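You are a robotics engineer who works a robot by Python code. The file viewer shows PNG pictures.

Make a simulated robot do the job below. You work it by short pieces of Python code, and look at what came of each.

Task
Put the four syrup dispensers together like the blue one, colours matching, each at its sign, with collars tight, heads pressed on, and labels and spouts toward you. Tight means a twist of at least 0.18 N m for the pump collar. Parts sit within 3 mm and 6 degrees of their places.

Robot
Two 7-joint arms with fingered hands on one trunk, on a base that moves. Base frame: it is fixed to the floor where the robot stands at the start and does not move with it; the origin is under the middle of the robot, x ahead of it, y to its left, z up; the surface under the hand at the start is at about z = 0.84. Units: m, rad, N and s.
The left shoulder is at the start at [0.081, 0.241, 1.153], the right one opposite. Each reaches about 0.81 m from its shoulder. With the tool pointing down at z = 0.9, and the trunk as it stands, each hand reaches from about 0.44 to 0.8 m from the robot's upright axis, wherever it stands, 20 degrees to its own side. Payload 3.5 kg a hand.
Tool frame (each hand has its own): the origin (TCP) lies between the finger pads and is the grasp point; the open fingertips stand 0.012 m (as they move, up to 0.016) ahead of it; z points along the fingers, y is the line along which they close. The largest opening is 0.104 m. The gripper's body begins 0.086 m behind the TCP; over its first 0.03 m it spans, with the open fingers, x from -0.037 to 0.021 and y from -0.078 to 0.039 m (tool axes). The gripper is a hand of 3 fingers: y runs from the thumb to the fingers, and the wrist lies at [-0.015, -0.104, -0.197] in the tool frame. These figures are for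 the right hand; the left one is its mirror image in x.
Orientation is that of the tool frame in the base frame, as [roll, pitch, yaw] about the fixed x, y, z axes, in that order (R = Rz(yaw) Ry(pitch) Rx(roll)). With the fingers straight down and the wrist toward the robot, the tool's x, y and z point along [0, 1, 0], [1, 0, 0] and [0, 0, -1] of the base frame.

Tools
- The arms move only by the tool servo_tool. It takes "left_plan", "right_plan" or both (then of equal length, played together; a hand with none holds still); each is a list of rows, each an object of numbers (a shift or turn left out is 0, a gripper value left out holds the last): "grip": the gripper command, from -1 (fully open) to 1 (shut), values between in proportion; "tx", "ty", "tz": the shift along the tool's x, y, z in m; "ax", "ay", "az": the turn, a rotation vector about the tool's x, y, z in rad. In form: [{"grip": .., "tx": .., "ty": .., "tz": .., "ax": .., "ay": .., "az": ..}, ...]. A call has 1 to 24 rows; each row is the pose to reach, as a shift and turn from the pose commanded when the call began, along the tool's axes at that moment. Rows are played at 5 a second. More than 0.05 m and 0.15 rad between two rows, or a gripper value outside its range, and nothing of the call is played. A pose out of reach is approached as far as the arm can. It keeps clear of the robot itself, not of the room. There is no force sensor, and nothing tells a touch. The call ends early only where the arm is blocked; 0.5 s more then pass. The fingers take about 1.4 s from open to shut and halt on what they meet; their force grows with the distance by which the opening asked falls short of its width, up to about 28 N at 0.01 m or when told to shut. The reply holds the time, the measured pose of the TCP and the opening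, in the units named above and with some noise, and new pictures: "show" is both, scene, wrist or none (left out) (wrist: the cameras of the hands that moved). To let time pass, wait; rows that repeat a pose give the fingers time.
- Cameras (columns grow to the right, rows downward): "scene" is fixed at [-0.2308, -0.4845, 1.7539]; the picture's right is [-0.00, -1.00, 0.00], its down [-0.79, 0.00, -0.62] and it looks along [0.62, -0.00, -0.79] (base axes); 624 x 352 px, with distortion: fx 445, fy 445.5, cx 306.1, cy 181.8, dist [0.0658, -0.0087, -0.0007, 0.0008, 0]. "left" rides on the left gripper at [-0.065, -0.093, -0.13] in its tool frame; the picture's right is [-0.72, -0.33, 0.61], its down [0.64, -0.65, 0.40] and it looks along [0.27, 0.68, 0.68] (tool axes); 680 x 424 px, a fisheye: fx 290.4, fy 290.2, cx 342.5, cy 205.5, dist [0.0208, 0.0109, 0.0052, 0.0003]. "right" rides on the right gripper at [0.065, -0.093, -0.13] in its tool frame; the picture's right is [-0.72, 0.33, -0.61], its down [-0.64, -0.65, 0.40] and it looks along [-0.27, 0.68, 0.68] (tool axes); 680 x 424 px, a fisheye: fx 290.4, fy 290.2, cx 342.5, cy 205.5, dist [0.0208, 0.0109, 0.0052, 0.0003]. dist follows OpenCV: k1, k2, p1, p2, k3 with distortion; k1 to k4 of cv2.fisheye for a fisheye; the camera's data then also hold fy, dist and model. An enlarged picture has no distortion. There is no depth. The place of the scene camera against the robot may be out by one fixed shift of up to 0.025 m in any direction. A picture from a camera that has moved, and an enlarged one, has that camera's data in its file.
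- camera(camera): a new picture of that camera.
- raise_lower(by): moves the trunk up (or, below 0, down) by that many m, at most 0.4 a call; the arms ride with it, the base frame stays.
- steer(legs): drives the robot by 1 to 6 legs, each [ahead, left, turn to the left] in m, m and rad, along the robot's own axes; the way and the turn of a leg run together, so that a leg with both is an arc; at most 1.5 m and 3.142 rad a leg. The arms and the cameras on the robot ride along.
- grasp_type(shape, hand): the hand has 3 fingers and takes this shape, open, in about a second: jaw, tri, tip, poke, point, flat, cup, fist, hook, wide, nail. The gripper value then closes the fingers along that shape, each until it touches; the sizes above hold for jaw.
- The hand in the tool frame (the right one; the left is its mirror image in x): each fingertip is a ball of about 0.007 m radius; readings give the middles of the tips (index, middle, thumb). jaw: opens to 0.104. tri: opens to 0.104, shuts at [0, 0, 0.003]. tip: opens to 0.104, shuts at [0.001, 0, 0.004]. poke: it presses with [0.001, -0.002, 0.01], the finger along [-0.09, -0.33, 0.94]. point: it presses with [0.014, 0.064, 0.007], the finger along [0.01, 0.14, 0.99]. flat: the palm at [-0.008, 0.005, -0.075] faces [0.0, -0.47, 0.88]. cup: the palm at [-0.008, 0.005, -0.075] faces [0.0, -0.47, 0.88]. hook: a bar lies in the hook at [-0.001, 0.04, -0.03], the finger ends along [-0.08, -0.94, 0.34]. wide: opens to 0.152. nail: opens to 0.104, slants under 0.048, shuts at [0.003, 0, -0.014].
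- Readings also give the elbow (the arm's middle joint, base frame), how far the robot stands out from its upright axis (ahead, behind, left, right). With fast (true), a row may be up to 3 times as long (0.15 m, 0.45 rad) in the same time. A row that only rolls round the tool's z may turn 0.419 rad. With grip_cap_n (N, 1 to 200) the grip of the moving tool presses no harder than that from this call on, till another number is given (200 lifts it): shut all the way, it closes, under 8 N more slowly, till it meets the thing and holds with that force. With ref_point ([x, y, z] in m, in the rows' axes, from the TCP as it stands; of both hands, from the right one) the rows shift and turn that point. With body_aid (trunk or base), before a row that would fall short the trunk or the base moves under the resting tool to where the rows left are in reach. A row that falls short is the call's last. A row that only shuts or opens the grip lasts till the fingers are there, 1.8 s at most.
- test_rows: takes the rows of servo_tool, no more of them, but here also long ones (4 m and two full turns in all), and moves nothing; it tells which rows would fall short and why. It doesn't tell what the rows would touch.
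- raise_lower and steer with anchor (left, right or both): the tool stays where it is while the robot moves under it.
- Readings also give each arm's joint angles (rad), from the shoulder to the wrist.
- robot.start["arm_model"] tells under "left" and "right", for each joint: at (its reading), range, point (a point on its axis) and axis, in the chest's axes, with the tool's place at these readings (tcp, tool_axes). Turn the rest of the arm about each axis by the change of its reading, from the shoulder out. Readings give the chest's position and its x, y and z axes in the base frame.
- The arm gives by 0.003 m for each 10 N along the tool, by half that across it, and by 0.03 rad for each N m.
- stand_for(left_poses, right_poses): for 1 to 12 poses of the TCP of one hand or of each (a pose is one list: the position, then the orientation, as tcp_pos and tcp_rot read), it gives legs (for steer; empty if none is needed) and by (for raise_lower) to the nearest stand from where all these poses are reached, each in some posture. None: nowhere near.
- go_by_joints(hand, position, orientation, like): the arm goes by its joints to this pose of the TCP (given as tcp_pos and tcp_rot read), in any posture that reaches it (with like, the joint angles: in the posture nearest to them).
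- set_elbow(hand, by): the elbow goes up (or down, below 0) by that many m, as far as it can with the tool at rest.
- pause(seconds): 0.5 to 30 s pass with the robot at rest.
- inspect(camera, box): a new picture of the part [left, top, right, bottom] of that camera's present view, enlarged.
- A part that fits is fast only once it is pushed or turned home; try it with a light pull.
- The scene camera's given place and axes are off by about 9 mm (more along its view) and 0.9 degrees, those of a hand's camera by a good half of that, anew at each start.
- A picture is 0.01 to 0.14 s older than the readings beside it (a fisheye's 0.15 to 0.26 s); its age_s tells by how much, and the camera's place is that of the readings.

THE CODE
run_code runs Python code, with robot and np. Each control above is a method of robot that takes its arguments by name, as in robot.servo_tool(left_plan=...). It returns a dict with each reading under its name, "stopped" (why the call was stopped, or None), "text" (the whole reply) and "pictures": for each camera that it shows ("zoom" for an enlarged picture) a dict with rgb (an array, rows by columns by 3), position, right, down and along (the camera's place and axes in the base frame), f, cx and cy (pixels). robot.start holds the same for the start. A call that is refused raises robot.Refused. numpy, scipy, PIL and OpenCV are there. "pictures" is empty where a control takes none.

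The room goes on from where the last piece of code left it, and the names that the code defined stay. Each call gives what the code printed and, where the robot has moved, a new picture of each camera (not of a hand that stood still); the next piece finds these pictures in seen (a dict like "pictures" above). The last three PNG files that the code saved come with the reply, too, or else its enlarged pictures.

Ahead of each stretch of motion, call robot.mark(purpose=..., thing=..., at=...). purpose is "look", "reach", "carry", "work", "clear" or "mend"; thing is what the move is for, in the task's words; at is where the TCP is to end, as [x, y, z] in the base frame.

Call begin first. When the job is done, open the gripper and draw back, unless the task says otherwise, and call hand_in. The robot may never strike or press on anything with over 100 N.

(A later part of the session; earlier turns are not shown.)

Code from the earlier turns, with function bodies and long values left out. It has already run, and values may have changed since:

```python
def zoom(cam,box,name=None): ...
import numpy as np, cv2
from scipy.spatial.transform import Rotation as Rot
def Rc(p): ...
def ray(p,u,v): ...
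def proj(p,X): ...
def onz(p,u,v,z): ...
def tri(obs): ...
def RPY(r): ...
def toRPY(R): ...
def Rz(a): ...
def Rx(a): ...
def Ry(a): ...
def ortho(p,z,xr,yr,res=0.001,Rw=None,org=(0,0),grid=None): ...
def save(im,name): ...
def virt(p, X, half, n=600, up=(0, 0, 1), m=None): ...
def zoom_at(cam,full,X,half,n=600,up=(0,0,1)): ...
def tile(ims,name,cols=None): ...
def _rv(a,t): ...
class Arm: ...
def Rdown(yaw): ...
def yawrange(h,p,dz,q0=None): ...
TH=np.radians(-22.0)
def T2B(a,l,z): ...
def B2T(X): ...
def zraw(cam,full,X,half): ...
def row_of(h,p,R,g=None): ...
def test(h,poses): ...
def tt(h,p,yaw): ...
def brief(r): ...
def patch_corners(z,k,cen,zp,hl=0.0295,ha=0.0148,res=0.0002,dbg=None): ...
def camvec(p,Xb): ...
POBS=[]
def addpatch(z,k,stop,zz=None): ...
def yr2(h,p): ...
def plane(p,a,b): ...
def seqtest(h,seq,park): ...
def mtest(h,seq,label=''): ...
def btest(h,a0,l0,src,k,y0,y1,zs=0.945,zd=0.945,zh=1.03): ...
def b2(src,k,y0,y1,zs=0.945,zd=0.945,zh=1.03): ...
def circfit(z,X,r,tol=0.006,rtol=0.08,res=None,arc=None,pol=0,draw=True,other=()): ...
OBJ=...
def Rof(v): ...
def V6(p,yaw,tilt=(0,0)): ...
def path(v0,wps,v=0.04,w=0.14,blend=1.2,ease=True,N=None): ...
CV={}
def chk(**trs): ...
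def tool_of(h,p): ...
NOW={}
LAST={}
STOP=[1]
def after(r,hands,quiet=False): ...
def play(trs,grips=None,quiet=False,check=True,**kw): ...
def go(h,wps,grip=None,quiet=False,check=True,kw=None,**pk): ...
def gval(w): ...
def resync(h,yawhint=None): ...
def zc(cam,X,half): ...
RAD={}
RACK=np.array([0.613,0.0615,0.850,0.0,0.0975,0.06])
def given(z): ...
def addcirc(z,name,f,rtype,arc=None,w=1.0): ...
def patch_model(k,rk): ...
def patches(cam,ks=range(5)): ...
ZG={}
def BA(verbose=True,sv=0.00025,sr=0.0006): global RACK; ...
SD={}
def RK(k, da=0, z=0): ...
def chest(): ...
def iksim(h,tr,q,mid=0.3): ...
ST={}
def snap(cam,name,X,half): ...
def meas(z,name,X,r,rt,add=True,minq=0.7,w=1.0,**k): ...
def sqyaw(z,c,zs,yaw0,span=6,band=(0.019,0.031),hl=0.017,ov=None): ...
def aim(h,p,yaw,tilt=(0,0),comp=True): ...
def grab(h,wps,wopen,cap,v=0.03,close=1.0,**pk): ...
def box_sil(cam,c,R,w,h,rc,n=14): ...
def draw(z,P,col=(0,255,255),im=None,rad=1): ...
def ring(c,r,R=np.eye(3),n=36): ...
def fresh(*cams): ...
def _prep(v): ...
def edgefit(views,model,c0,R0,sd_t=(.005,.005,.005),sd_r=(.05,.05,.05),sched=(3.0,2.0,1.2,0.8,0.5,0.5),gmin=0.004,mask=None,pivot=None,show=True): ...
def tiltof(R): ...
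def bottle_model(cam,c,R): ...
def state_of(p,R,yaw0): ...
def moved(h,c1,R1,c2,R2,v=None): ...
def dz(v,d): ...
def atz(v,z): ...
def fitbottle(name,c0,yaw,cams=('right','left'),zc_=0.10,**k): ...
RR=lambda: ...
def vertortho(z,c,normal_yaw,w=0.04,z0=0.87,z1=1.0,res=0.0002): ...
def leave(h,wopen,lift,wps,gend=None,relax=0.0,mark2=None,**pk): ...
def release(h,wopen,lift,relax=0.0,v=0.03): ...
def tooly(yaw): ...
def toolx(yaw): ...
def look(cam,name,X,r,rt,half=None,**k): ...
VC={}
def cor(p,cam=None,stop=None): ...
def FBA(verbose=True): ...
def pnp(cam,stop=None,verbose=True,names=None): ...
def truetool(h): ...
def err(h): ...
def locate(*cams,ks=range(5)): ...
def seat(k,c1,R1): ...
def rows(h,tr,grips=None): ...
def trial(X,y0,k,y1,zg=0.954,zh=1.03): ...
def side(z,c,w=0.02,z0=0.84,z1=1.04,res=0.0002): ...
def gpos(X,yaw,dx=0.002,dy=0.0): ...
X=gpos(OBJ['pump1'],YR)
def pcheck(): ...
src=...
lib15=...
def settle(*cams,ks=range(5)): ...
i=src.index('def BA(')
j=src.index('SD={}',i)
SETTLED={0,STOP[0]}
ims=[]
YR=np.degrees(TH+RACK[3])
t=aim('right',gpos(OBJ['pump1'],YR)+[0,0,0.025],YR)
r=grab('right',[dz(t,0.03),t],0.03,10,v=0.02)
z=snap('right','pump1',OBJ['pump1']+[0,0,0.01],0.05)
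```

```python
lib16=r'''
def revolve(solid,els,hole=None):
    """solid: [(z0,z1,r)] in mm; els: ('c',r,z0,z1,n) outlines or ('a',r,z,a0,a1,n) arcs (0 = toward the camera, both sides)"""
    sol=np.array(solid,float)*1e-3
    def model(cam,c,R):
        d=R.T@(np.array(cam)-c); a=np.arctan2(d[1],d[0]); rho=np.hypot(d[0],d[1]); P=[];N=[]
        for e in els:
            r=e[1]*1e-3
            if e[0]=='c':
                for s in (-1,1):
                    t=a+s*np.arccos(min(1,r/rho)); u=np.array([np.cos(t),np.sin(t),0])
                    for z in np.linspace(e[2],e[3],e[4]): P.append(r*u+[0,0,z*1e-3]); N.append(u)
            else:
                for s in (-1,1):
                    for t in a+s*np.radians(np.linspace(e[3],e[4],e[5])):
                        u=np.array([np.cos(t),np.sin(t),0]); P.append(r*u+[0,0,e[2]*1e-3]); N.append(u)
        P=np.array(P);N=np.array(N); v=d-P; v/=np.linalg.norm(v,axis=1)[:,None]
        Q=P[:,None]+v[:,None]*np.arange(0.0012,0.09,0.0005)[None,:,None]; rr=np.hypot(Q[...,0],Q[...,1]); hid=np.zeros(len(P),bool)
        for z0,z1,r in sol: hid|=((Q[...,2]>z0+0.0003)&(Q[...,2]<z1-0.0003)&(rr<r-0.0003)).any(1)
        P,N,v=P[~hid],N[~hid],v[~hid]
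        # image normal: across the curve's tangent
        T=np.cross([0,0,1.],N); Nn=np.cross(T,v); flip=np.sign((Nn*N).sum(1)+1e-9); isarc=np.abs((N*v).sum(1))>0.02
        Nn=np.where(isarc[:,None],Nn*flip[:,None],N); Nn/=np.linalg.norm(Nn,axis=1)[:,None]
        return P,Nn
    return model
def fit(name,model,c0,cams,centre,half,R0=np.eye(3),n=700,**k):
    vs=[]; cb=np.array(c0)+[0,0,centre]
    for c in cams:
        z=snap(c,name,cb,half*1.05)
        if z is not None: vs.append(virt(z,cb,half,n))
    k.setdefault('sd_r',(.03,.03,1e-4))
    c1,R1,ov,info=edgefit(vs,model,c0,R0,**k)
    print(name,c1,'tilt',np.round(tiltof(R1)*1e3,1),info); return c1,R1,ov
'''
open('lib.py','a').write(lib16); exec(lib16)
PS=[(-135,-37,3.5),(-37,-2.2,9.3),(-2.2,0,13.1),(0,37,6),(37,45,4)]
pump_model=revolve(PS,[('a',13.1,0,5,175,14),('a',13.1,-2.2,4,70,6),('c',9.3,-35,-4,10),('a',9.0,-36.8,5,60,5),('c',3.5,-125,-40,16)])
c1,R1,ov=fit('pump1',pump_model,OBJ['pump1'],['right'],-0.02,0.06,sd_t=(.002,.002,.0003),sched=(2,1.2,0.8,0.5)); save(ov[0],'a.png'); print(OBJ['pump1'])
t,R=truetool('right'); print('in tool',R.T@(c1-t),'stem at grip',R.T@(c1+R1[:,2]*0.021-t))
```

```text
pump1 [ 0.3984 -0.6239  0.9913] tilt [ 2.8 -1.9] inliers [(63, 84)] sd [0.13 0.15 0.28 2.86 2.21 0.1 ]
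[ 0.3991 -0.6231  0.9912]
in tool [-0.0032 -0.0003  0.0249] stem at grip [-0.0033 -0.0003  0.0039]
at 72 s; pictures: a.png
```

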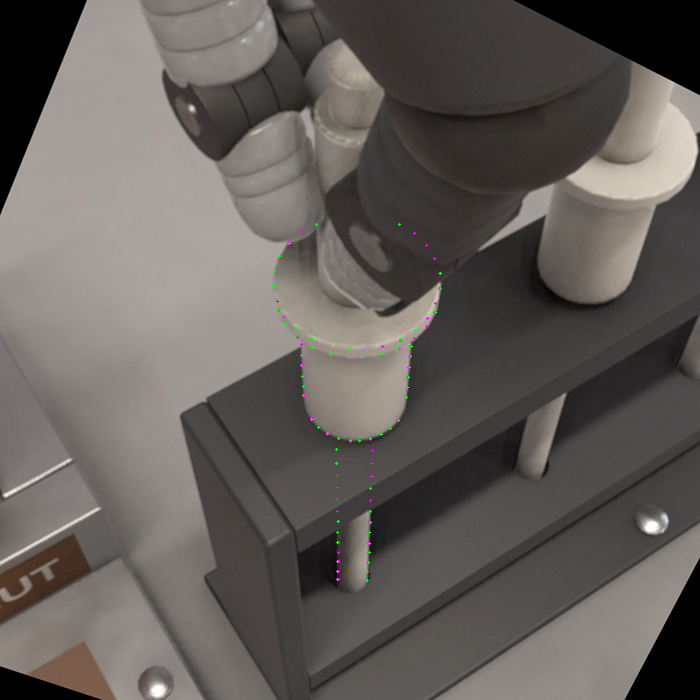

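```python
def carry_pump(k,zh=1.178,off=(-0.0033,-0.0003)):
    c=CV['right'].copy(); M=OBJ['m%d'%k]; X=M-off[0]*toolx(YR)-off[1]*tooly(YR)
    robot.mark(purpose='carry',thing='pump into the %s bottle'%['','yellow','green','red','brown'][k],at=[float(X[0]),float(X[1]),1.024])
    a=path(c,[atz(c,1.15)],v=0.028,ease=(0.4,1.0)); e=V6([X[0],X[1],zh],YR)
    m1=c+(e-c)*0.15; m1[2]=zh+0.008; m2=c+(e-c)*0.85; m2[2]=zh+0.008
    b=path(a[-1],[atz(c,1.165),m1,m2,e],v=0.04,blend=0.6,ease=True)
    b=path(a[-1],[atz(c,1.165),m1,m2,e],v=0.038,blend=0.6,ease=(0.8,0.35))
    tr=np.vstack([a,b]); print(len(tr)); return play({'right':tr})
r=carry_pump(1); print(r['right_fingertips'])
settle('right','left','scene')
t,R=truetool('right'); c0=t+R@[-0.0033,-0.0003,0.0249]
c1,R1,ov=fit('pump1',pump_model,c0,['right','left','scene'],-0.065,0.10,n=900,sd_t=(.002,.002,.001),sched=(4,2.5,1.5,0.8,0.5)); tile(ov,'a.png'); print(c0,OBJ['m1'])
```

```text
18
right tcp [ 0.6249 -0.2907  1.1779] -cmd mm [-0.7  2.3 -0.1] rot mrad [-0.1 -1.2  6.3] yaw -21.3 open 0.0018 q [1.861, 0.703, -1.716, 1.37, 1.175, -1.286, 1.096] t 75.9
[[0.0058, 0.0053, 0.0037], [-0.0118, 0.0083, 0.0044], [-0.0002, -0.0089, 0.0024]]
right settled: true-cmd [-0.6  1.9  0.1] [ 0.1 -3.6  6.6] pnp [ 0.2 -0.1  0.   0.7  0.4  0.6] 4
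left settled: true-cmd [-1.4  0.   0.6] [-0.  -0.7 -1.5] pnp [-0.1 -0.  -0.1 -0.1 -0.  -0.5] 5
pump1 [ 0.6234 -0.2939  1.1543] tilt [15.2  7.6] inliers [(68, 86), (63, 92), (8, 92)] sd [0.08 0.07 0.14 1.52 1.72 0.1 ]
[ 0.6236 -0.2941  1.1532] [ 0.6242 -0.296   0.9958]
at 76 s; pictures: scene, right
```

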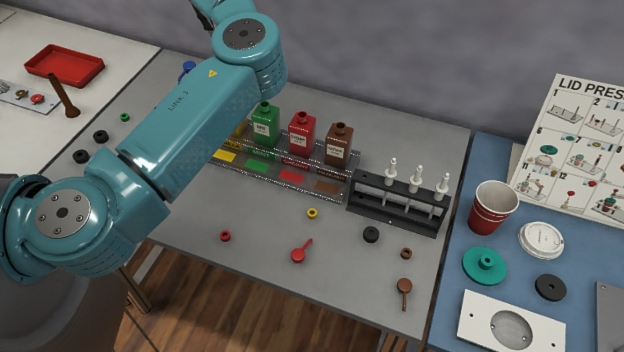

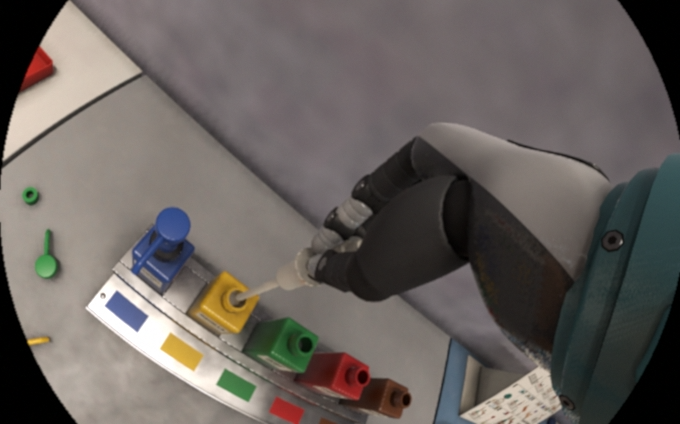

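View /workdir/runs/start0/a.png

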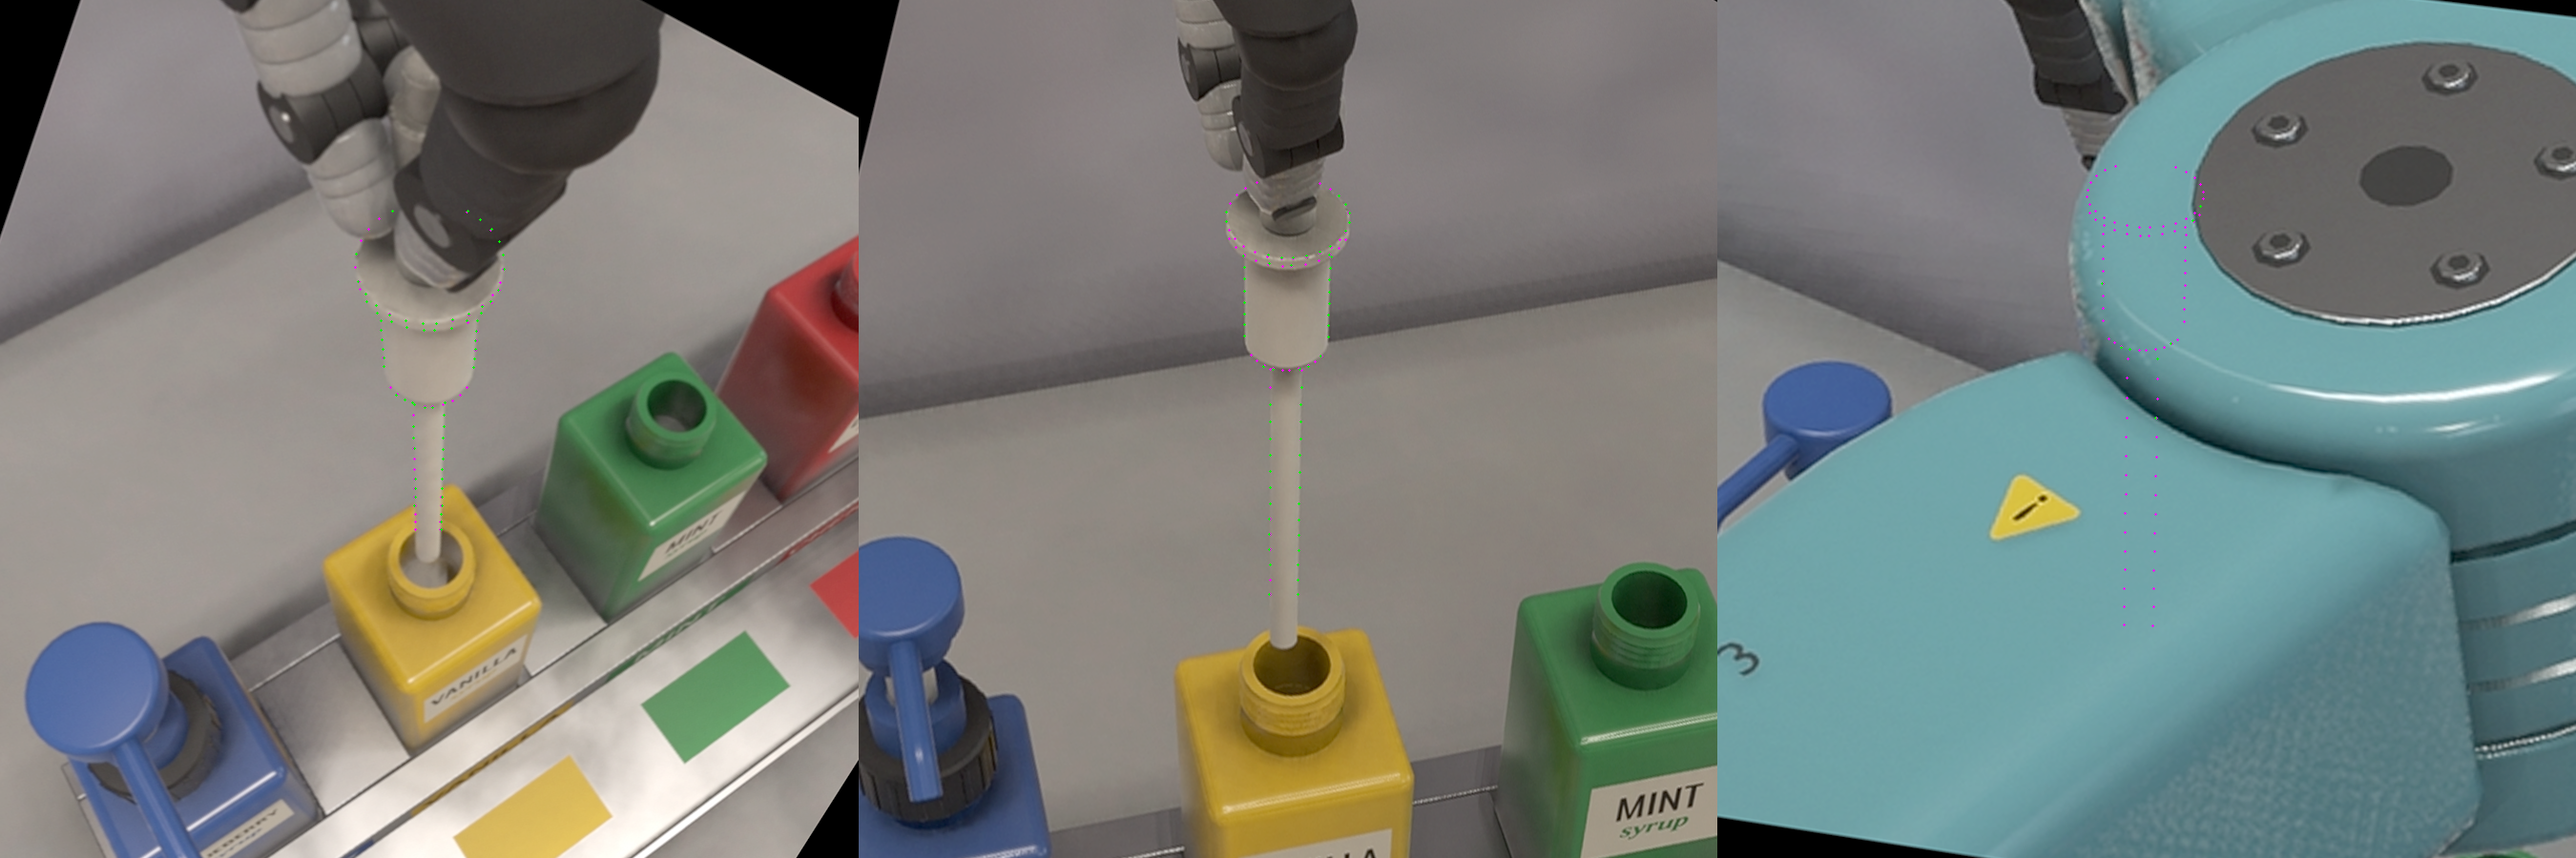

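```python
def upright(R1):
    tl=tiltof(R1); return Rot.from_rotvec([-tl[0],-tl[1],0]).as_matrix()@R1
def pump_down(k,c1,R1):
    M=OBJ['m%d'%k]; t2=moved('right',c1,R1,M+[0,0,0.044],upright(R1)); print(np.round((t2-CV['right'])*1e3,1))
    r=go('right',[atz(t2,CV['right'][2]-0.008),t2],v=0.024,blend=0.4,w=0.05); print(r['right_fingertips'])
    settle('right','left')
    c2,R2,ov=fit('pumpin',pump_model,M+[0,0,0.044],['right','left'],-0.025,0.05,n=700,sd_t=(.002,.002,.002),sd_r=(.01,.01,1e-4),sched=(2.5,1.5,0.8,0.5)); tile(ov,'b.png'); print('mouth',M,'body bottom off',np.round((c2-R2[:,2]*0.037-M)*1e3,1))
    return c2,R2
pump_model2=revolve(PS,[('a',13.1,0,5,175,14),('a',13.1,-2.2,4,70,6),('c',9.3,-35,-4,12),('a',9.0,-36.8,5,60,5)])
pm=pump_model; pump_model=pump_model2
c2,R2=pump_down(1,c1,R1); pump_model=pm
```

```text
[   0.6   -1.7 -114.6   -0.   -15.2   -7.6]
right tcp [ 0.6257 -0.2944  1.0647] -cmd mm [-0.5  0.3  1.2] rot mrad [ 0.8 -3.  -1.6] yaw -21.3 open 0.0016 q [1.686, 0.709, -1.806, 1.396, 1.005, -1.112, 1.257] t 78.2
[[0.0056, 0.0044, 0.0028], [-0.0118, 0.0083, 0.0044], [-0.0002, -0.0089, 0.0024]]
right settled: true-cmd [-0.2  0.4  1.9] [ 0.3 -3.7  0.5] pnp [ 0.3 -0.4 -0.3  1.7  0.3 -1.2] 3
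left settled: true-cmd [-1.4  0.   0.6] [ 0.  -0.6 -1.5] pnp [-0.1 -0.  -0.1 -0.1  0.  -0.5] 5
pumpin [ 0.6249 -0.2982  1.0405] tilt [ -3.5 -11. ] inliers [(51, 62), (50, 62)] sd [0.13 0.12 0.24 2.4  2.53 0.1 ]
mouth [ 0.6242 -0.296   0.9958] body bottom off [ 1.2 -2.3  7.7]
at 79 s; pictures: scene, right, b.png
```

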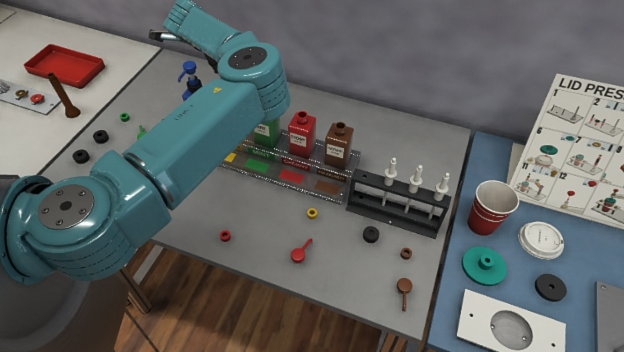

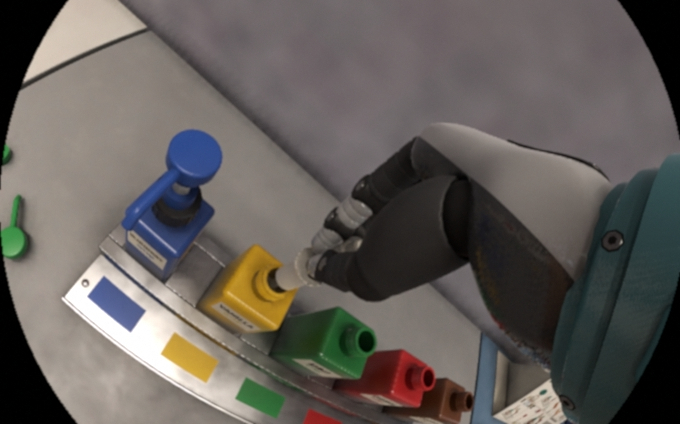

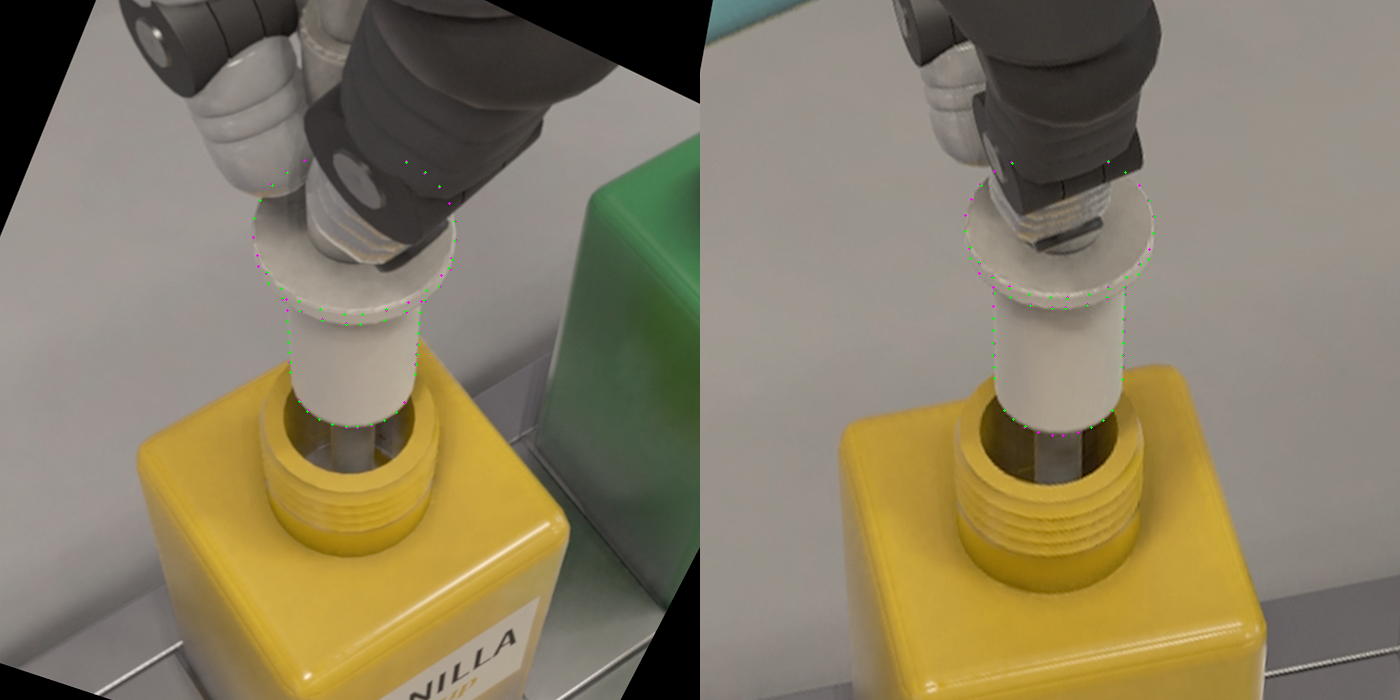

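```python
def pump_seat(k,c2,R2):
    M=OBJ['m%d'%k]; t2=moved('right',c2,R2,M+[0,0,0.0012],upright(R2)); print(np.round((t2-CV['right'])*1e3,1))
    c=CV['right']; tr=np.vstack([atz(t2,c[2]-0.002),atz(t2,c[2]-0.005),path(atz(t2,c[2]-0.005),[t2],v=0.009)])
    r=play({'right':tr}); print(r['right_fingertips'])
    settle('right','left')
    c3,R3,ov=fit('pumpin',flange_model,M+[0,0,0.0022],['right','left'],0,0.035,n=600,sd_t=(.002,.002,.003),sd_r=(.01,.01,1e-4),sched=(2.5,1.5,0.8,0.5)); tile(ov,'b.png'); print('flange over mouth',np.round((c3-M)*1e3,1))
flange_model=revolve(PS,[('a',13.1,0,5,175,20),('a',13.1,-2.2,4,70,8)])
pump_seat(1,c2,R2)
```

```text
[ -0.5   2.1 -43.5   0.1   3.5  10.9]
right tcp [ 0.625  -0.2918  1.023 ] -cmd mm [-0.8  0.8  3.1] rot mrad [-2.7 -4.1 -0.2] yaw -21.3 open 0.0019 q [1.606, 0.679, -1.831, 1.349, 0.956, -1.045, 1.3] t 80.8
[[0.0062, 0.0044, 0.004], [-0.0103, 0.0087, 0.0041], [-0.0013, -0.0101, 0.003]]
right settled: true-cmd [-0.6  0.1  3.1] [-3.7 -4.2 -0.5] pnp [0.5 0.1 0.1 0.7 0.5 0.2] 3
left settled: true-cmd [-2.   0.1  0.7] [-0.1 -1.1 -1.7] pnp [-0.  -0.  -0.   0.1  0.  -0.4] 5
pumpin [ 0.6241 -0.2963  0.9982] tilt [4.  2.7] inliers [(40, 50), (41, 50)] sd [0.16 0.16 0.32 8.32 7.74 0.1 ]
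flange over mouth [-0.  -0.4  2.4]
at 81 s; pictures: scene, right, b.png
```

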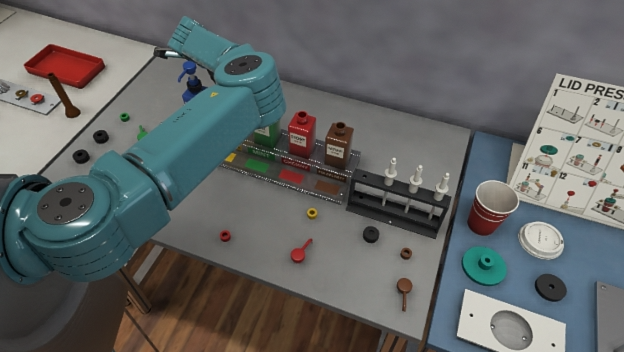

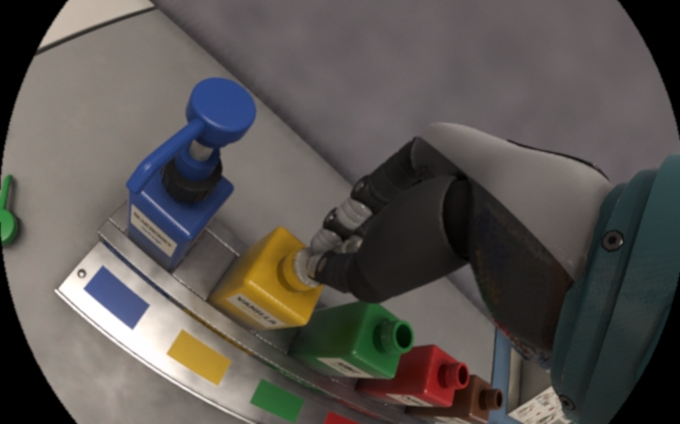

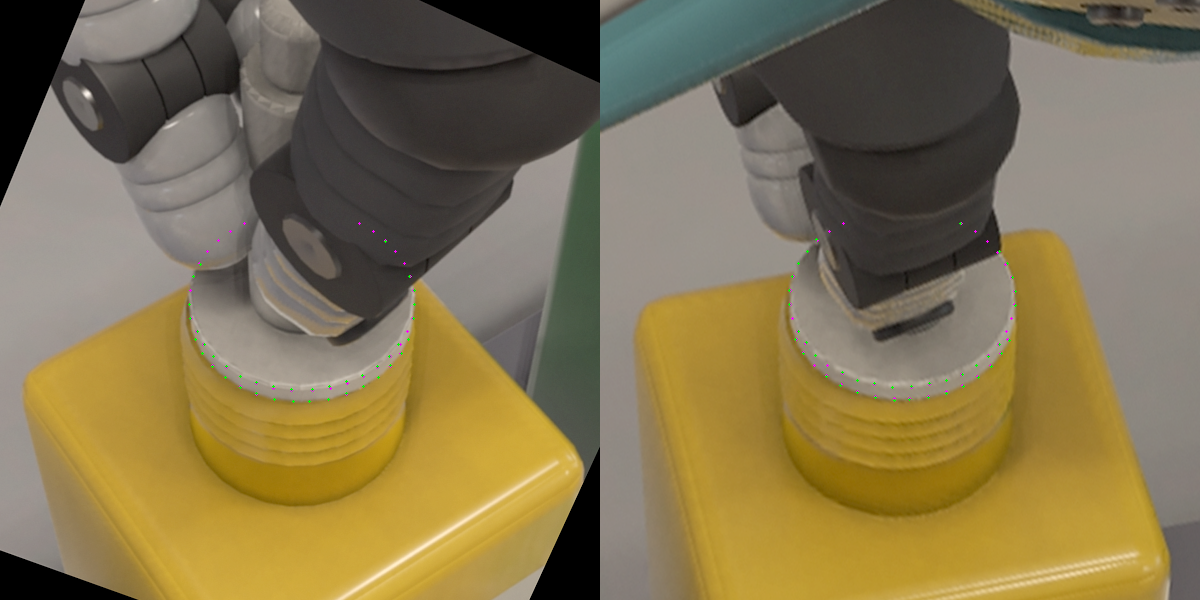

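```python
def fetch_pump(i,k):
    c=CV['right']; robot.mark(purpose='clear',thing='pump',at=[float(c[0]),float(c[1]),1.065])
    release('right',0.036,0.045,relax=0.0)
    P=OBJ['pump%d'%i]; X=gpos(P,YR,0.0028); robot.mark(purpose='reach',thing='next pump',at=[float(X[0]),float(X[1]),1.016])
    c=CV['right']; e=V6([X[0],X[1],1.058],YR); m=(c+e)/2; m[2]=1.08
    go('right',[m,e],grip=gval(0.036),v=0.042,quiet=True)
    settle('right'); ims.clear(); f=look('right','pump%d'%i,P,0.0131,'flange',rtol=0.03,tol=0.003,add=False)
    assert np.linalg.norm(f['c']-P)<0.0015 and f['q']>0.4
    t=aim('right',gpos(f['c'],YR,0.0028)+[0,0,0.025],YR); t[4:]=0; t[3]=CV['right'][3]
    r=grab('right',[dz(t,0.03),t],0.03,8,v=0.02); print(r['right_fingertips'])
    assert 0.001<r['right_opening']<0.013
    r=carry_pump(k); print(r['right_fingertips'])
    settle('right','left')
    t,R=truetool('right'); c0=t+R@[-0.0035,0,0.0245]
    c1,R1,ov=fit('pump',pump_model,c0,['right','left'],-0.065,0.10,n=800,sd_t=(.002,.002,.001),sched=(4,2.5,1.5,0.8,0.5)); tile(ov,'a.png'); print(c0,OBJ['m%d'%k],'tube end',c1-R1[:,2]*0.141)
    return c1,R1
c1,R1=fetch_pump(2,2)
```

```text
right tcp [ 0.6245 -0.2931  1.0659] -cmd mm [-1.3 -0.4  1. ] rot mrad [2.7 0.  0.6] yaw -21.3 open 0.0335 q [1.669, 0.71, -1.782, 1.386, 1.021, -1.112, 1.239] t 83.9
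right settled: true-cmd [-1.7 -0.1  1.7] [1.8 2.5 0.5] pnp [-0.6  0.1  0.2 -1.4  0.3 -1.6] 3
pump2 right 36 [ 0.3792 -0.6743  0.9912] r 13.12 q 0.61
right tcp [ 0.3809 -0.6717  1.015 ] -cmd mm [-1.1 -0.1  0.5] rot mrad [ 3.1  1.1 -0.5] yaw -21.3 open 0.0029 q [1.723, 1.696, -1.962, 1.408, 1.529, -0.632, 0.131] t 90.4
[[0.0059, 0.0035, 0.0033], [-0.0115, 0.0093, 0.0043], [0.0009, -0.0103, 0.0033]]
17
right tcp [ 0.5899 -0.3844  1.1794] -cmd mm [0.2 0.1 1.4] rot mrad [ 1.4 -4.2 -0.7] yaw -21.3 open 0.0016 q [1.866, 0.969, -1.667, 1.491, 1.182, -1.274, 0.948] t 94.3
[[0.0057, 0.0014, 0.0036], [-0.0121, 0.0089, 0.0047], [0.0005, -0.0111, 0.002]]
right settled: true-cmd [0.  0.3 1.7] [ 1.9 -3.8  0.4] pnp [ 0.2 -0.2 -0.6 -0.6 -0.9 -0. ] 5
left settled: true-cmd [-1.4 -0.   0.6] [ 0.1 -0.8 -1.6] pnp [-0.1 -0.  -0.  -0.1 -0.  -0.5] 5
pump [ 0.5869 -0.3891  1.1556] tilt [37.4 29.3] inliers [(56, 88), (57, 92)] sd [0.12 0.15 0.2  2.8  2.34 0.1 ]
[ 0.5885 -0.3875  1.1552] [ 0.5882 -0.3875  0.9958] tube end [ 0.5828 -0.3838  1.0147]
at 95 s; pictures: scene, right, a.png
```

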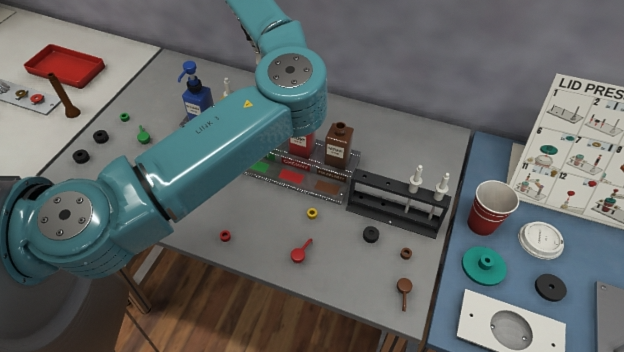

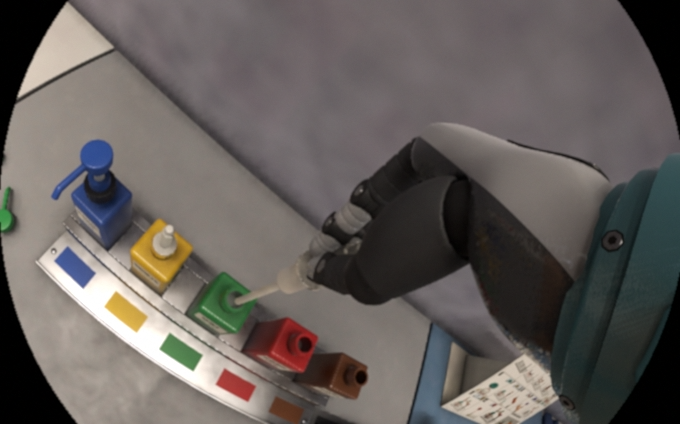

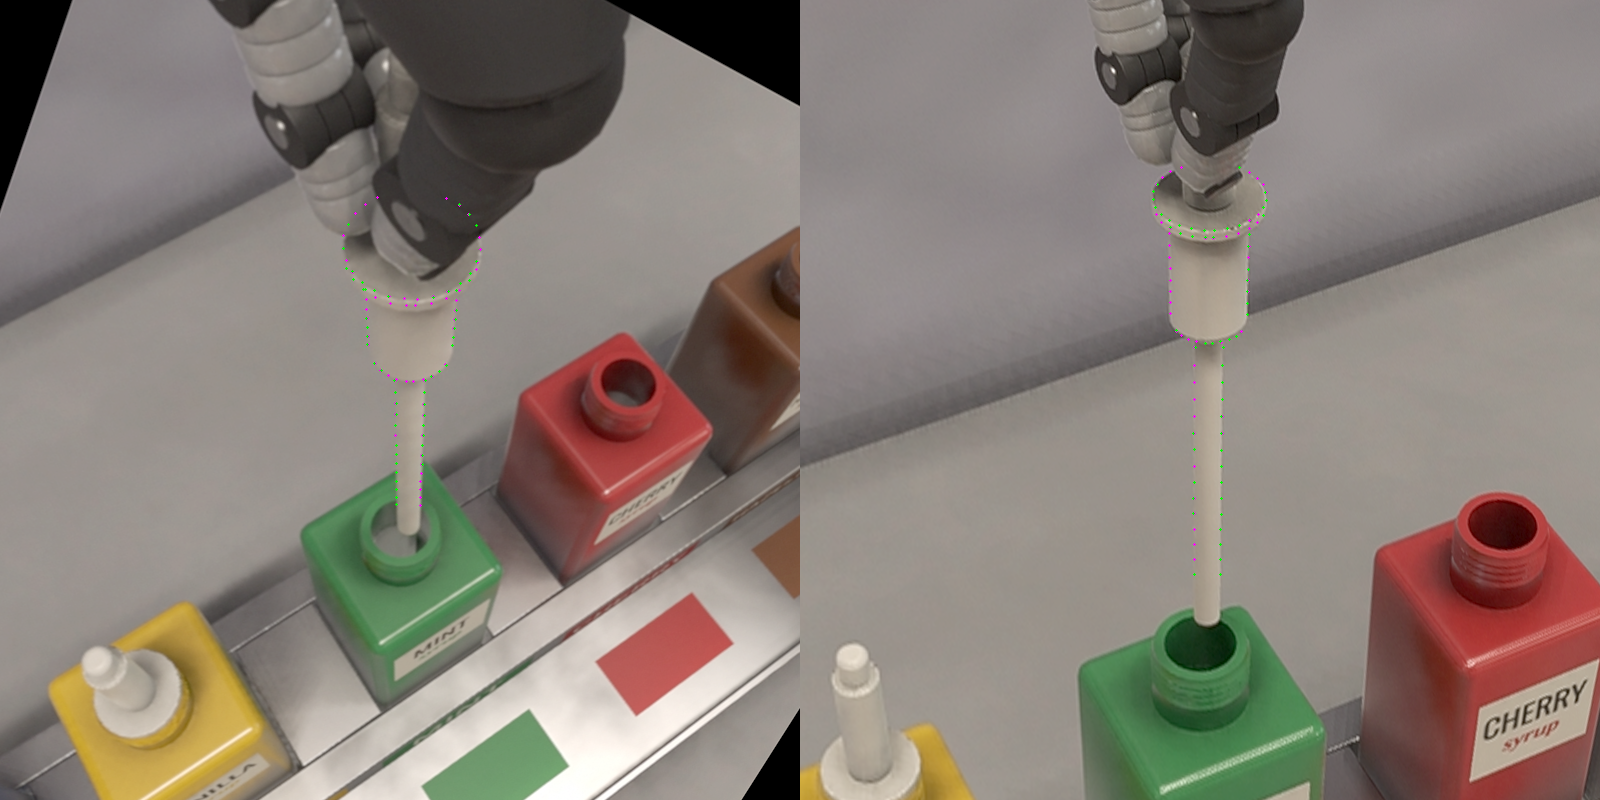

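```python
S=STOP[0]; cb=truetool('right')[0]+truetool('right')[1]@[-0.0035,0,0.0245]+[0,0,-0.065]
vr,vl=[virt(cor(ST['pump',c,S]),cb,0.10,800) for c in ('right','left')]
E,e=tri([(vr,408,524),(vl,407,616)]); print(E,e,np.linalg.norm(E-c1))
for L in (139,140,141,142,143):
    pmL=revolve([(-L,-37,3.5)]+PS[1:],[('a',13.1,0,5,175,14),('a',13.1,-2.2,4,70,6),('c',9.3,-35,-4,10),('a',9.0,-36.8,5,60,5),('c',3.4,-L+3,-40,16),('a',3.2,-L,5,50,5)])
    cc,RR_,ov,info=edgefit([vr,vl],pmL,c1,R1,sd_t=(.002,.002,.001),sd_r=(.03,.03,1e-4),sched=(1.5,0.8,0.5)); print(L,cc,np.round(tiltof(RR_)*1e3,1),cc-RR_[:,2]*L*1e-3,info)
```

```text
[ 0.5832 -0.3845  1.014 ] [0. 0.] 0.1416833191726322
139 [ 0.5867 -0.3888  1.1558] [38.6 32. ] [ 0.5823 -0.3835  1.017 ] inliers [(57, 98), (61, 102)] sd [0.11 0.14 0.18 0.94 0.87 0.1 ]
140 [ 0.5874 -0.3896  1.1548] [43.9 36.5] [ 0.5823 -0.3835  1.0151] inliers [(49, 98), (70, 102)] sd [0.11 0.13 0.18 0.76 0.75 0.1 ]
141 [ 0.5873 -0.3895  1.155 ] [38.8 32.1] [ 0.5828 -0.384   1.0142] inliers [(60, 98), (67, 102)] sd [0.11 0.12 0.17 0.74 0.75 0.1 ]
142 [ 0.5869 -0.389   1.1556] [33.5 27.4] [ 0.583  -0.3843  1.0138] inliers [(67, 98), (62, 102)] sd [0.1  0.12 0.16 0.7  0.67 0.1 ]
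143 [ 0.5867 -0.3887  1.1561] [29.1 24. ] [ 0.5833 -0.3846  1.0132] inliers [(57, 98), (64, 102)] sd [0.09 0.12 0.17 0.72 0.73 0.1 ]
at 95 s; pictures: none, as the robot has not moved
```

```python
L=141.7
pump_model=revolve([(-L,-37,3.5)]+PS[1:],[('a',13.1,0,5,175,14),('a',13.1,-2.2,4,70,6),('c',9.3,-35,-4,10),('a',9.0,-36.8,5,60,5),('c',3.4,-L+3,-40,16),('a',3.2,-L,5,50,5)])
c1,R1,ov,info=edgefit([vr,vl],pump_model,c1,R1,sd_t=(.002,.002,.001),sd_r=(.03,.03,1e-4),sched=(1.5,0.8,0.5))
def pump_down(k,c1,R1):
    M=OBJ['m%d'%k]; t2=moved('right',c1,R1,M+[0,0,0.044],upright(R1)); print(np.round((t2-CV['right'])*1e3,1))
    r=go('right',[atz(t2,CV['right'][2]-0.008),t2],v=0.024,blend=0.4,w=0.05); print(r['right_fingertips'])
    settle('right','left')
    c2,R2,ov=fit('pumpin',pump_model2,M+[0,0,0.044],['right','left'],-0.025,0.05,n=700,sd_t=(.002,.002,.002),sd_r=(.01,.01,1e-4),sched=(2.5,1.5,0.8,0.5)); tile(ov,'b.png'); print('mouth',M,'body bottom off',np.round((c2-R2[:,2]*0.037-M)*1e3,1))
    return c2,R2
c2,R2=pump_down(2,c1,R1)
```

```text
[   0.5    2.5 -115.8    0.   -35.   -28.5]
right tcp [ 0.5897 -0.382   1.0647] -cmd mm [-0.5  0.   2.5] rot mrad [ 3.7 -0.3  0.9] yaw -21.3 open 0.0016 q [1.63, 0.976, -1.731, 1.543, 0.942, -1.07, 1.148] t 96.4
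[[0.0057, 0.0014, 0.0036], [-0.0121, 0.0089, 0.0047], [0.0005, -0.0111, 0.002]]
right settled: true-cmd [-0.   0.1  1.8] [ 4.1 -2.8  0.6] pnp [-0.5  0.1  0.9  0.9  1.2  1.2] 4
left settled: true-cmd [-1.3  0.   0.6] [-0.1 -0.7 -1.3] pnp [-0.1 -0.  -0.1 -0.2 -0.  -0.7] 5
pumpin [ 0.5876 -0.3871  1.0405] tilt [ 5.  -1.3] inliers [(40, 62), (37, 64)] sd [0.2  0.24 0.41 2.78 3.   0.1 ]
mouth [ 0.5882 -0.3875  0.9958] body bottom off [-0.5  0.6  7.7]
at 97 s; pictures: scene, right, b.png
```

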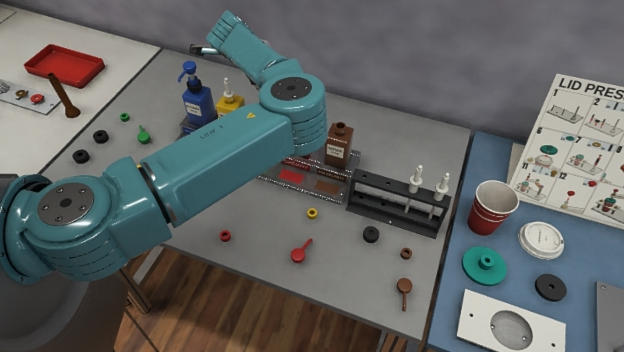

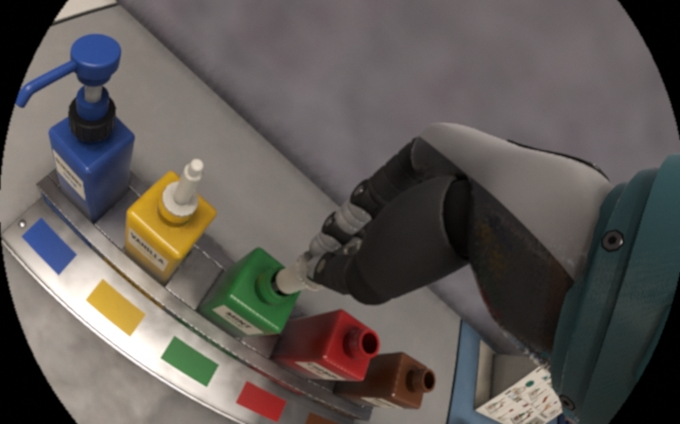

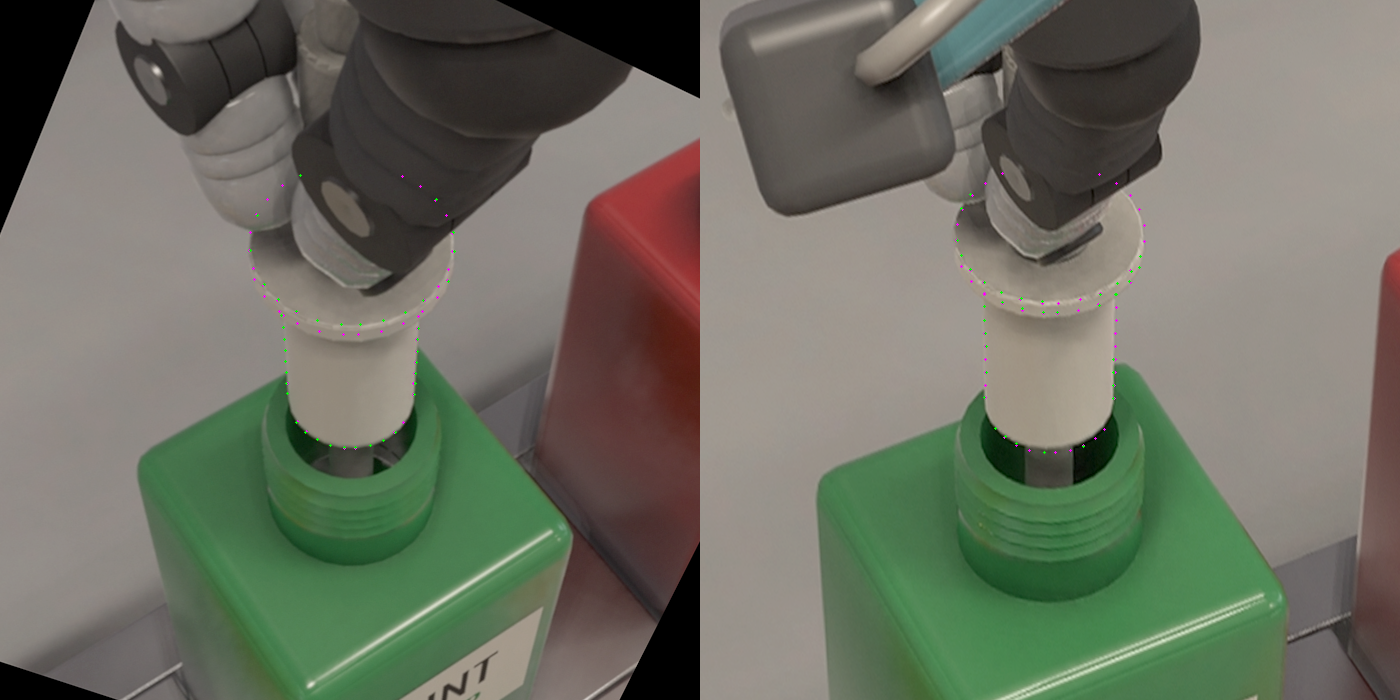

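```python
keys=sorted({k[2] for k in ST if k[0]=='pumpin'}); print(keys)
sets=[]
for st,c0 in ((keys[0],[0.6249,-0.2982,1.0405]),(keys[-1],c2)):
    cb=np.array(c0)+[0,0,-0.022]; sets.append(([virt(cor(ST['pumpin',c,st]),cb,0.04,700) for c in ('right','left')],c0))
def nin(info): return sum(a for a,b in eval(info.split('inliers ')[1].split(' sd')[0]))
best=[]
for bl in (35,35.8,36.6):
  for ft in (2.0,2.6):
    for rb in (9.1,9.3):
      for rf in (13.0,13.15):
        m=revolve([(-L,-bl,3.5),(-bl,-ft,rb),(-ft,0,rf),(0,37,6)],[('a',rf-0.1,0,95,175,8),('a',rf-0.1,-ft,4,70,8),('c',rb,-bl+2,-4,12),('a',rb-0.3,-bl,5,60,6)])
        o=[edgefit(vs,m,c0,np.eye(3),sd_t=(.002,.002,.002),sd_r=(.01,.01,1e-4),sched=(1.5,0.8,0.5)) for vs,c0 in sets]
        best.append((sum(nin(x[3]) for x in o),bl,ft,rb,rf,np.round(o[1][0],4).tolist(),np.round(tiltof(o[1][1])*1e3,1).tolist()))
for b in sorted(best)[::-1][:6]: print(b)
```

```text
[31, 33, 41]
(193, 35, 2.0, 9.3, 13.0, [0.587, -0.3859, 1.0407], [0.2, 1.4])
(191, 35, 2.6, 9.3, 13.0, [0.587, -0.3859, 1.0413], [6.7, 6.5])
(190, 35, 2.0, 9.3, 13.15, [0.5869, -0.3858, 1.0411], [1.3, 2.4])
(188, 35.8, 2.6, 9.3, 13.15, [0.587, -0.3859, 1.0416], [-0.2, 1.4])
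(188, 35.8, 2.0, 9.3, 13.15, [0.5868, -0.3858, 1.0413], [-7.6, -5.2])
(188, 35, 2.6, 9.3, 13.15, [0.5871, -0.386, 1.0411], [9.9, 8.7])
at 97 s; pictures: none, as the robot has not moved
```

```python
PS=[(-L,-35.5,3.5),(-35.5,-2.3,9.3),(-2.3,0,13.1),(0,37,6),(37,45,4)]
pump_model2=revolve(PS,[('a',13.0,0,95,175,8),('a',13.0,-2.3,4,70,8),('c',9.3,-33,-4,12),('a',9.0,-35.3,5,60,6)])
pump_model=revolve(PS,[('a',13.0,0,95,175,8),('a',13.0,-2.3,4,70,8),('c',9.3,-33,-4,12),('a',9.0,-35.3,5,60,6),('c',3.4,-L+3,-40,16),('a',3.2,-L,5,50,5)])
flange_model=revolve(PS,[('a',13.0,0,60,175,14),('a',13.0,-2.3,4,70,10)])
pump_seat(2,np.array([0.5874,-0.3866,1.040]),np.eye(3))
```

```text
[  0.8  -0.9 -43.    0.    0.   -0. ]
right tcp [ 0.5905 -0.3837  1.0225] -cmd mm [-0.5 -0.8  3.3] rot mrad [ 3.9 -4.  -1.1] yaw -21.3 open 0.0012 q [1.538, 0.955, -1.738, 1.503, 0.869, -0.993, 1.201] t 99.0
[[0.0057, 0.0014, 0.0036], [-0.0108, 0.0082, 0.0037], [-0.0006, -0.01, 0.0035]]
right settled: true-cmd [-0.3  0.4  2.5] [ 2.5 -3.5 -0.3] pnp [-1.5 -0.3  0.3  0.3  0.1 -1.4] 4
left settled: true-cmd [-1.9  0.2  0.7] [-0.1 -1.  -1.6] pnp [-0.1 -0.  -0.1 -0.  -0.  -0.4] 5
pumpin [ 0.5877 -0.3872  0.9986] tilt [ 1.5 -0.3] inliers [(30, 42), (32, 42)] sd [0.19 0.25 0.4  7.31 6.63 0.1 ]
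flange over mouth [-0.5  0.3  2.8]
at 99 s; pictures: scene, right, b.png
```

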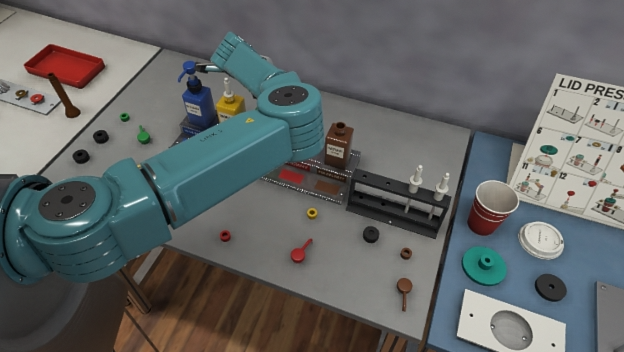

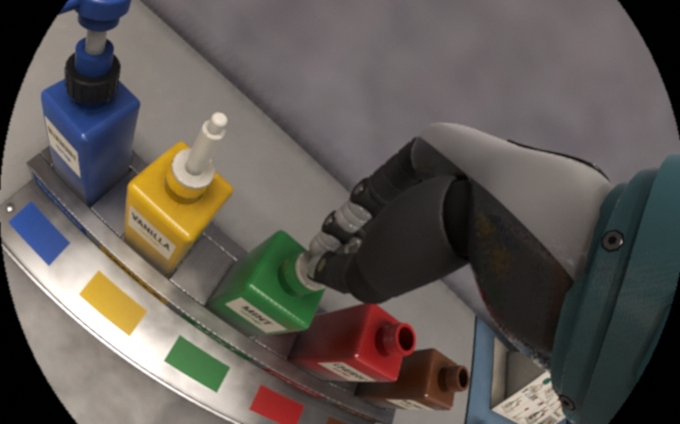

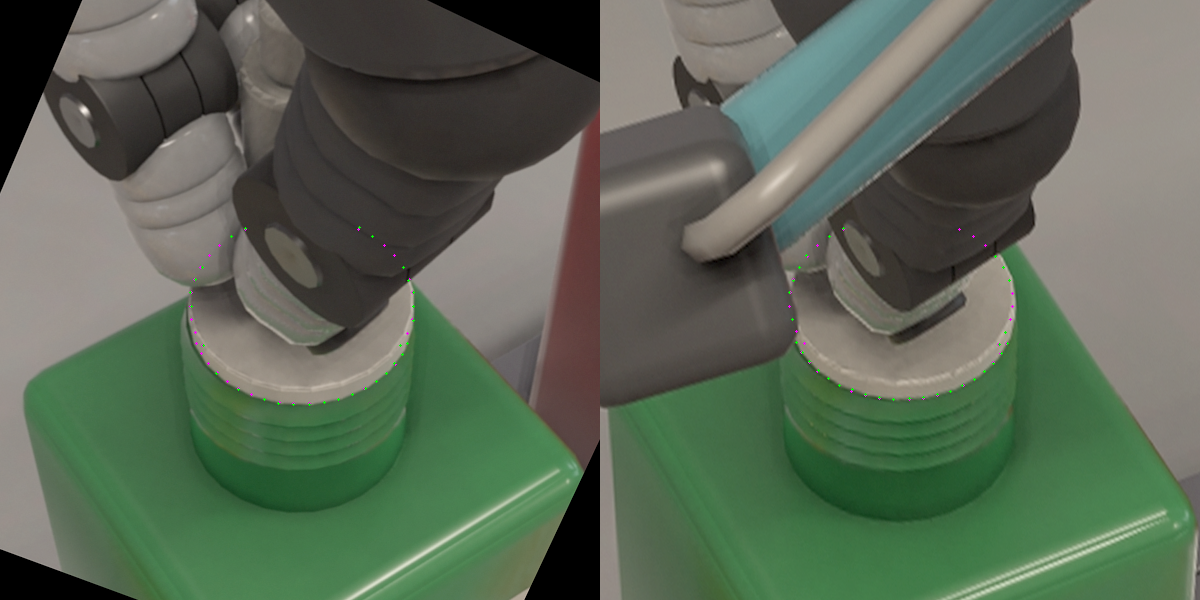

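```python
def fetch_pump(i,k):
    c=CV['right']; robot.mark(purpose='clear',thing='pump',at=[float(c[0]),float(c[1]),1.065])
    release('right',0.036,0.045,relax=0.0)
    P=OBJ['pump%d'%i]; X=gpos(P,YR,0.001); robot.mark(purpose='reach',thing='next pump',at=[float(X[0]),float(X[1]),1.016])
    c=CV['right']; e=V6([X[0],X[1],1.058],YR); m=(c+e)/2; m[2]=1.08
    go('right',[m,e],grip=gval(0.036),v=0.042,quiet=True)
    settle('right'); ims.clear(); f=look('right','pump%d'%i,P,0.0131,'flange',rtol=0.03,tol=0.003,add=False)
    assert np.linalg.norm(f['c']-P)<0.002 and f['q']>0.4
    t=aim('right',gpos(f['c'],YR,0.001)+[0,0,0.025],YR); t[4:]=0; t[3]=CV['right'][3]
    r=grab('right',[dz(t,0.03),t],0.03,10,v=0.02); print(r['right_fingertips'])
    assert 0.001<r['right_opening']<0.013
    r=carry_pump(k); print(r['right_fingertips'])
    settle('right','left')
    t,R=truetool('right'); c0=t+R@[-0.003,0,0.0245]
    c1,R1,ov=fit('pump',pump_model,c0,['right','left'],-0.065,0.10,n=800,sd_t=(.002,.002,.0005),sched=(5,3,1.5,0.8,0.5)); tile(ov,'a.png'); print(c0,OBJ['m%d'%k],'tube end',c1-R1[:,2]*0.141)
    return c1,R1
c1,R1=fetch_pump(3,3)
```

```text
right tcp [ 0.5894 -0.3821  1.0641] -cmd mm [-1.6  0.8 -0.1] rot mrad [ 1.  -4.7 -0.8] yaw -21.3 open 0.0352 q [1.653, 0.974, -1.74, 1.513, 1.016, -1.061, 1.107] t 102.1
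right settled: true-cmd [-1.1  0.4  2.5] [-0.7 -3.1 -0.7] pnp [-0.4 -0.2 -0.1 -1.  -0.2 -1. ] 3
pump3 right 46 [ 0.3588 -0.7258  0.9912] r 13.13 q 0.72
right tcp [ 0.3612 -0.7241  1.0169] -cmd mm [1.  1.1 3.3] rot mrad [-0.6 -3.9 -0.8] yaw -21.3 open 0.0 q [1.627, 1.665, -1.915, 1.166, 1.873, -0.614, -0.25] t 108.3
[[0.0057, 0.0059, 0.0052], [-0.0108, 0.0079, 0.004], [-0.0005, -0.0119, 0.0038]]
Traceback (most recent call last):
  File "code68", line 17, in <module>
    c1,R1=fetch_pump(3,3)
          ~~~~~~~~~~^^^^^
  File "code68", line 11, in fetch_pump
    assert 0.001<r['right_opening']<0.013
           ^^^^^^^^^^^^^^^^^^^^^^^^^^^^^^
AssertionError
at 108 s; pictures: scene, right, 635_zoom.png, 636_zoom.png, 637_zoom.png
```

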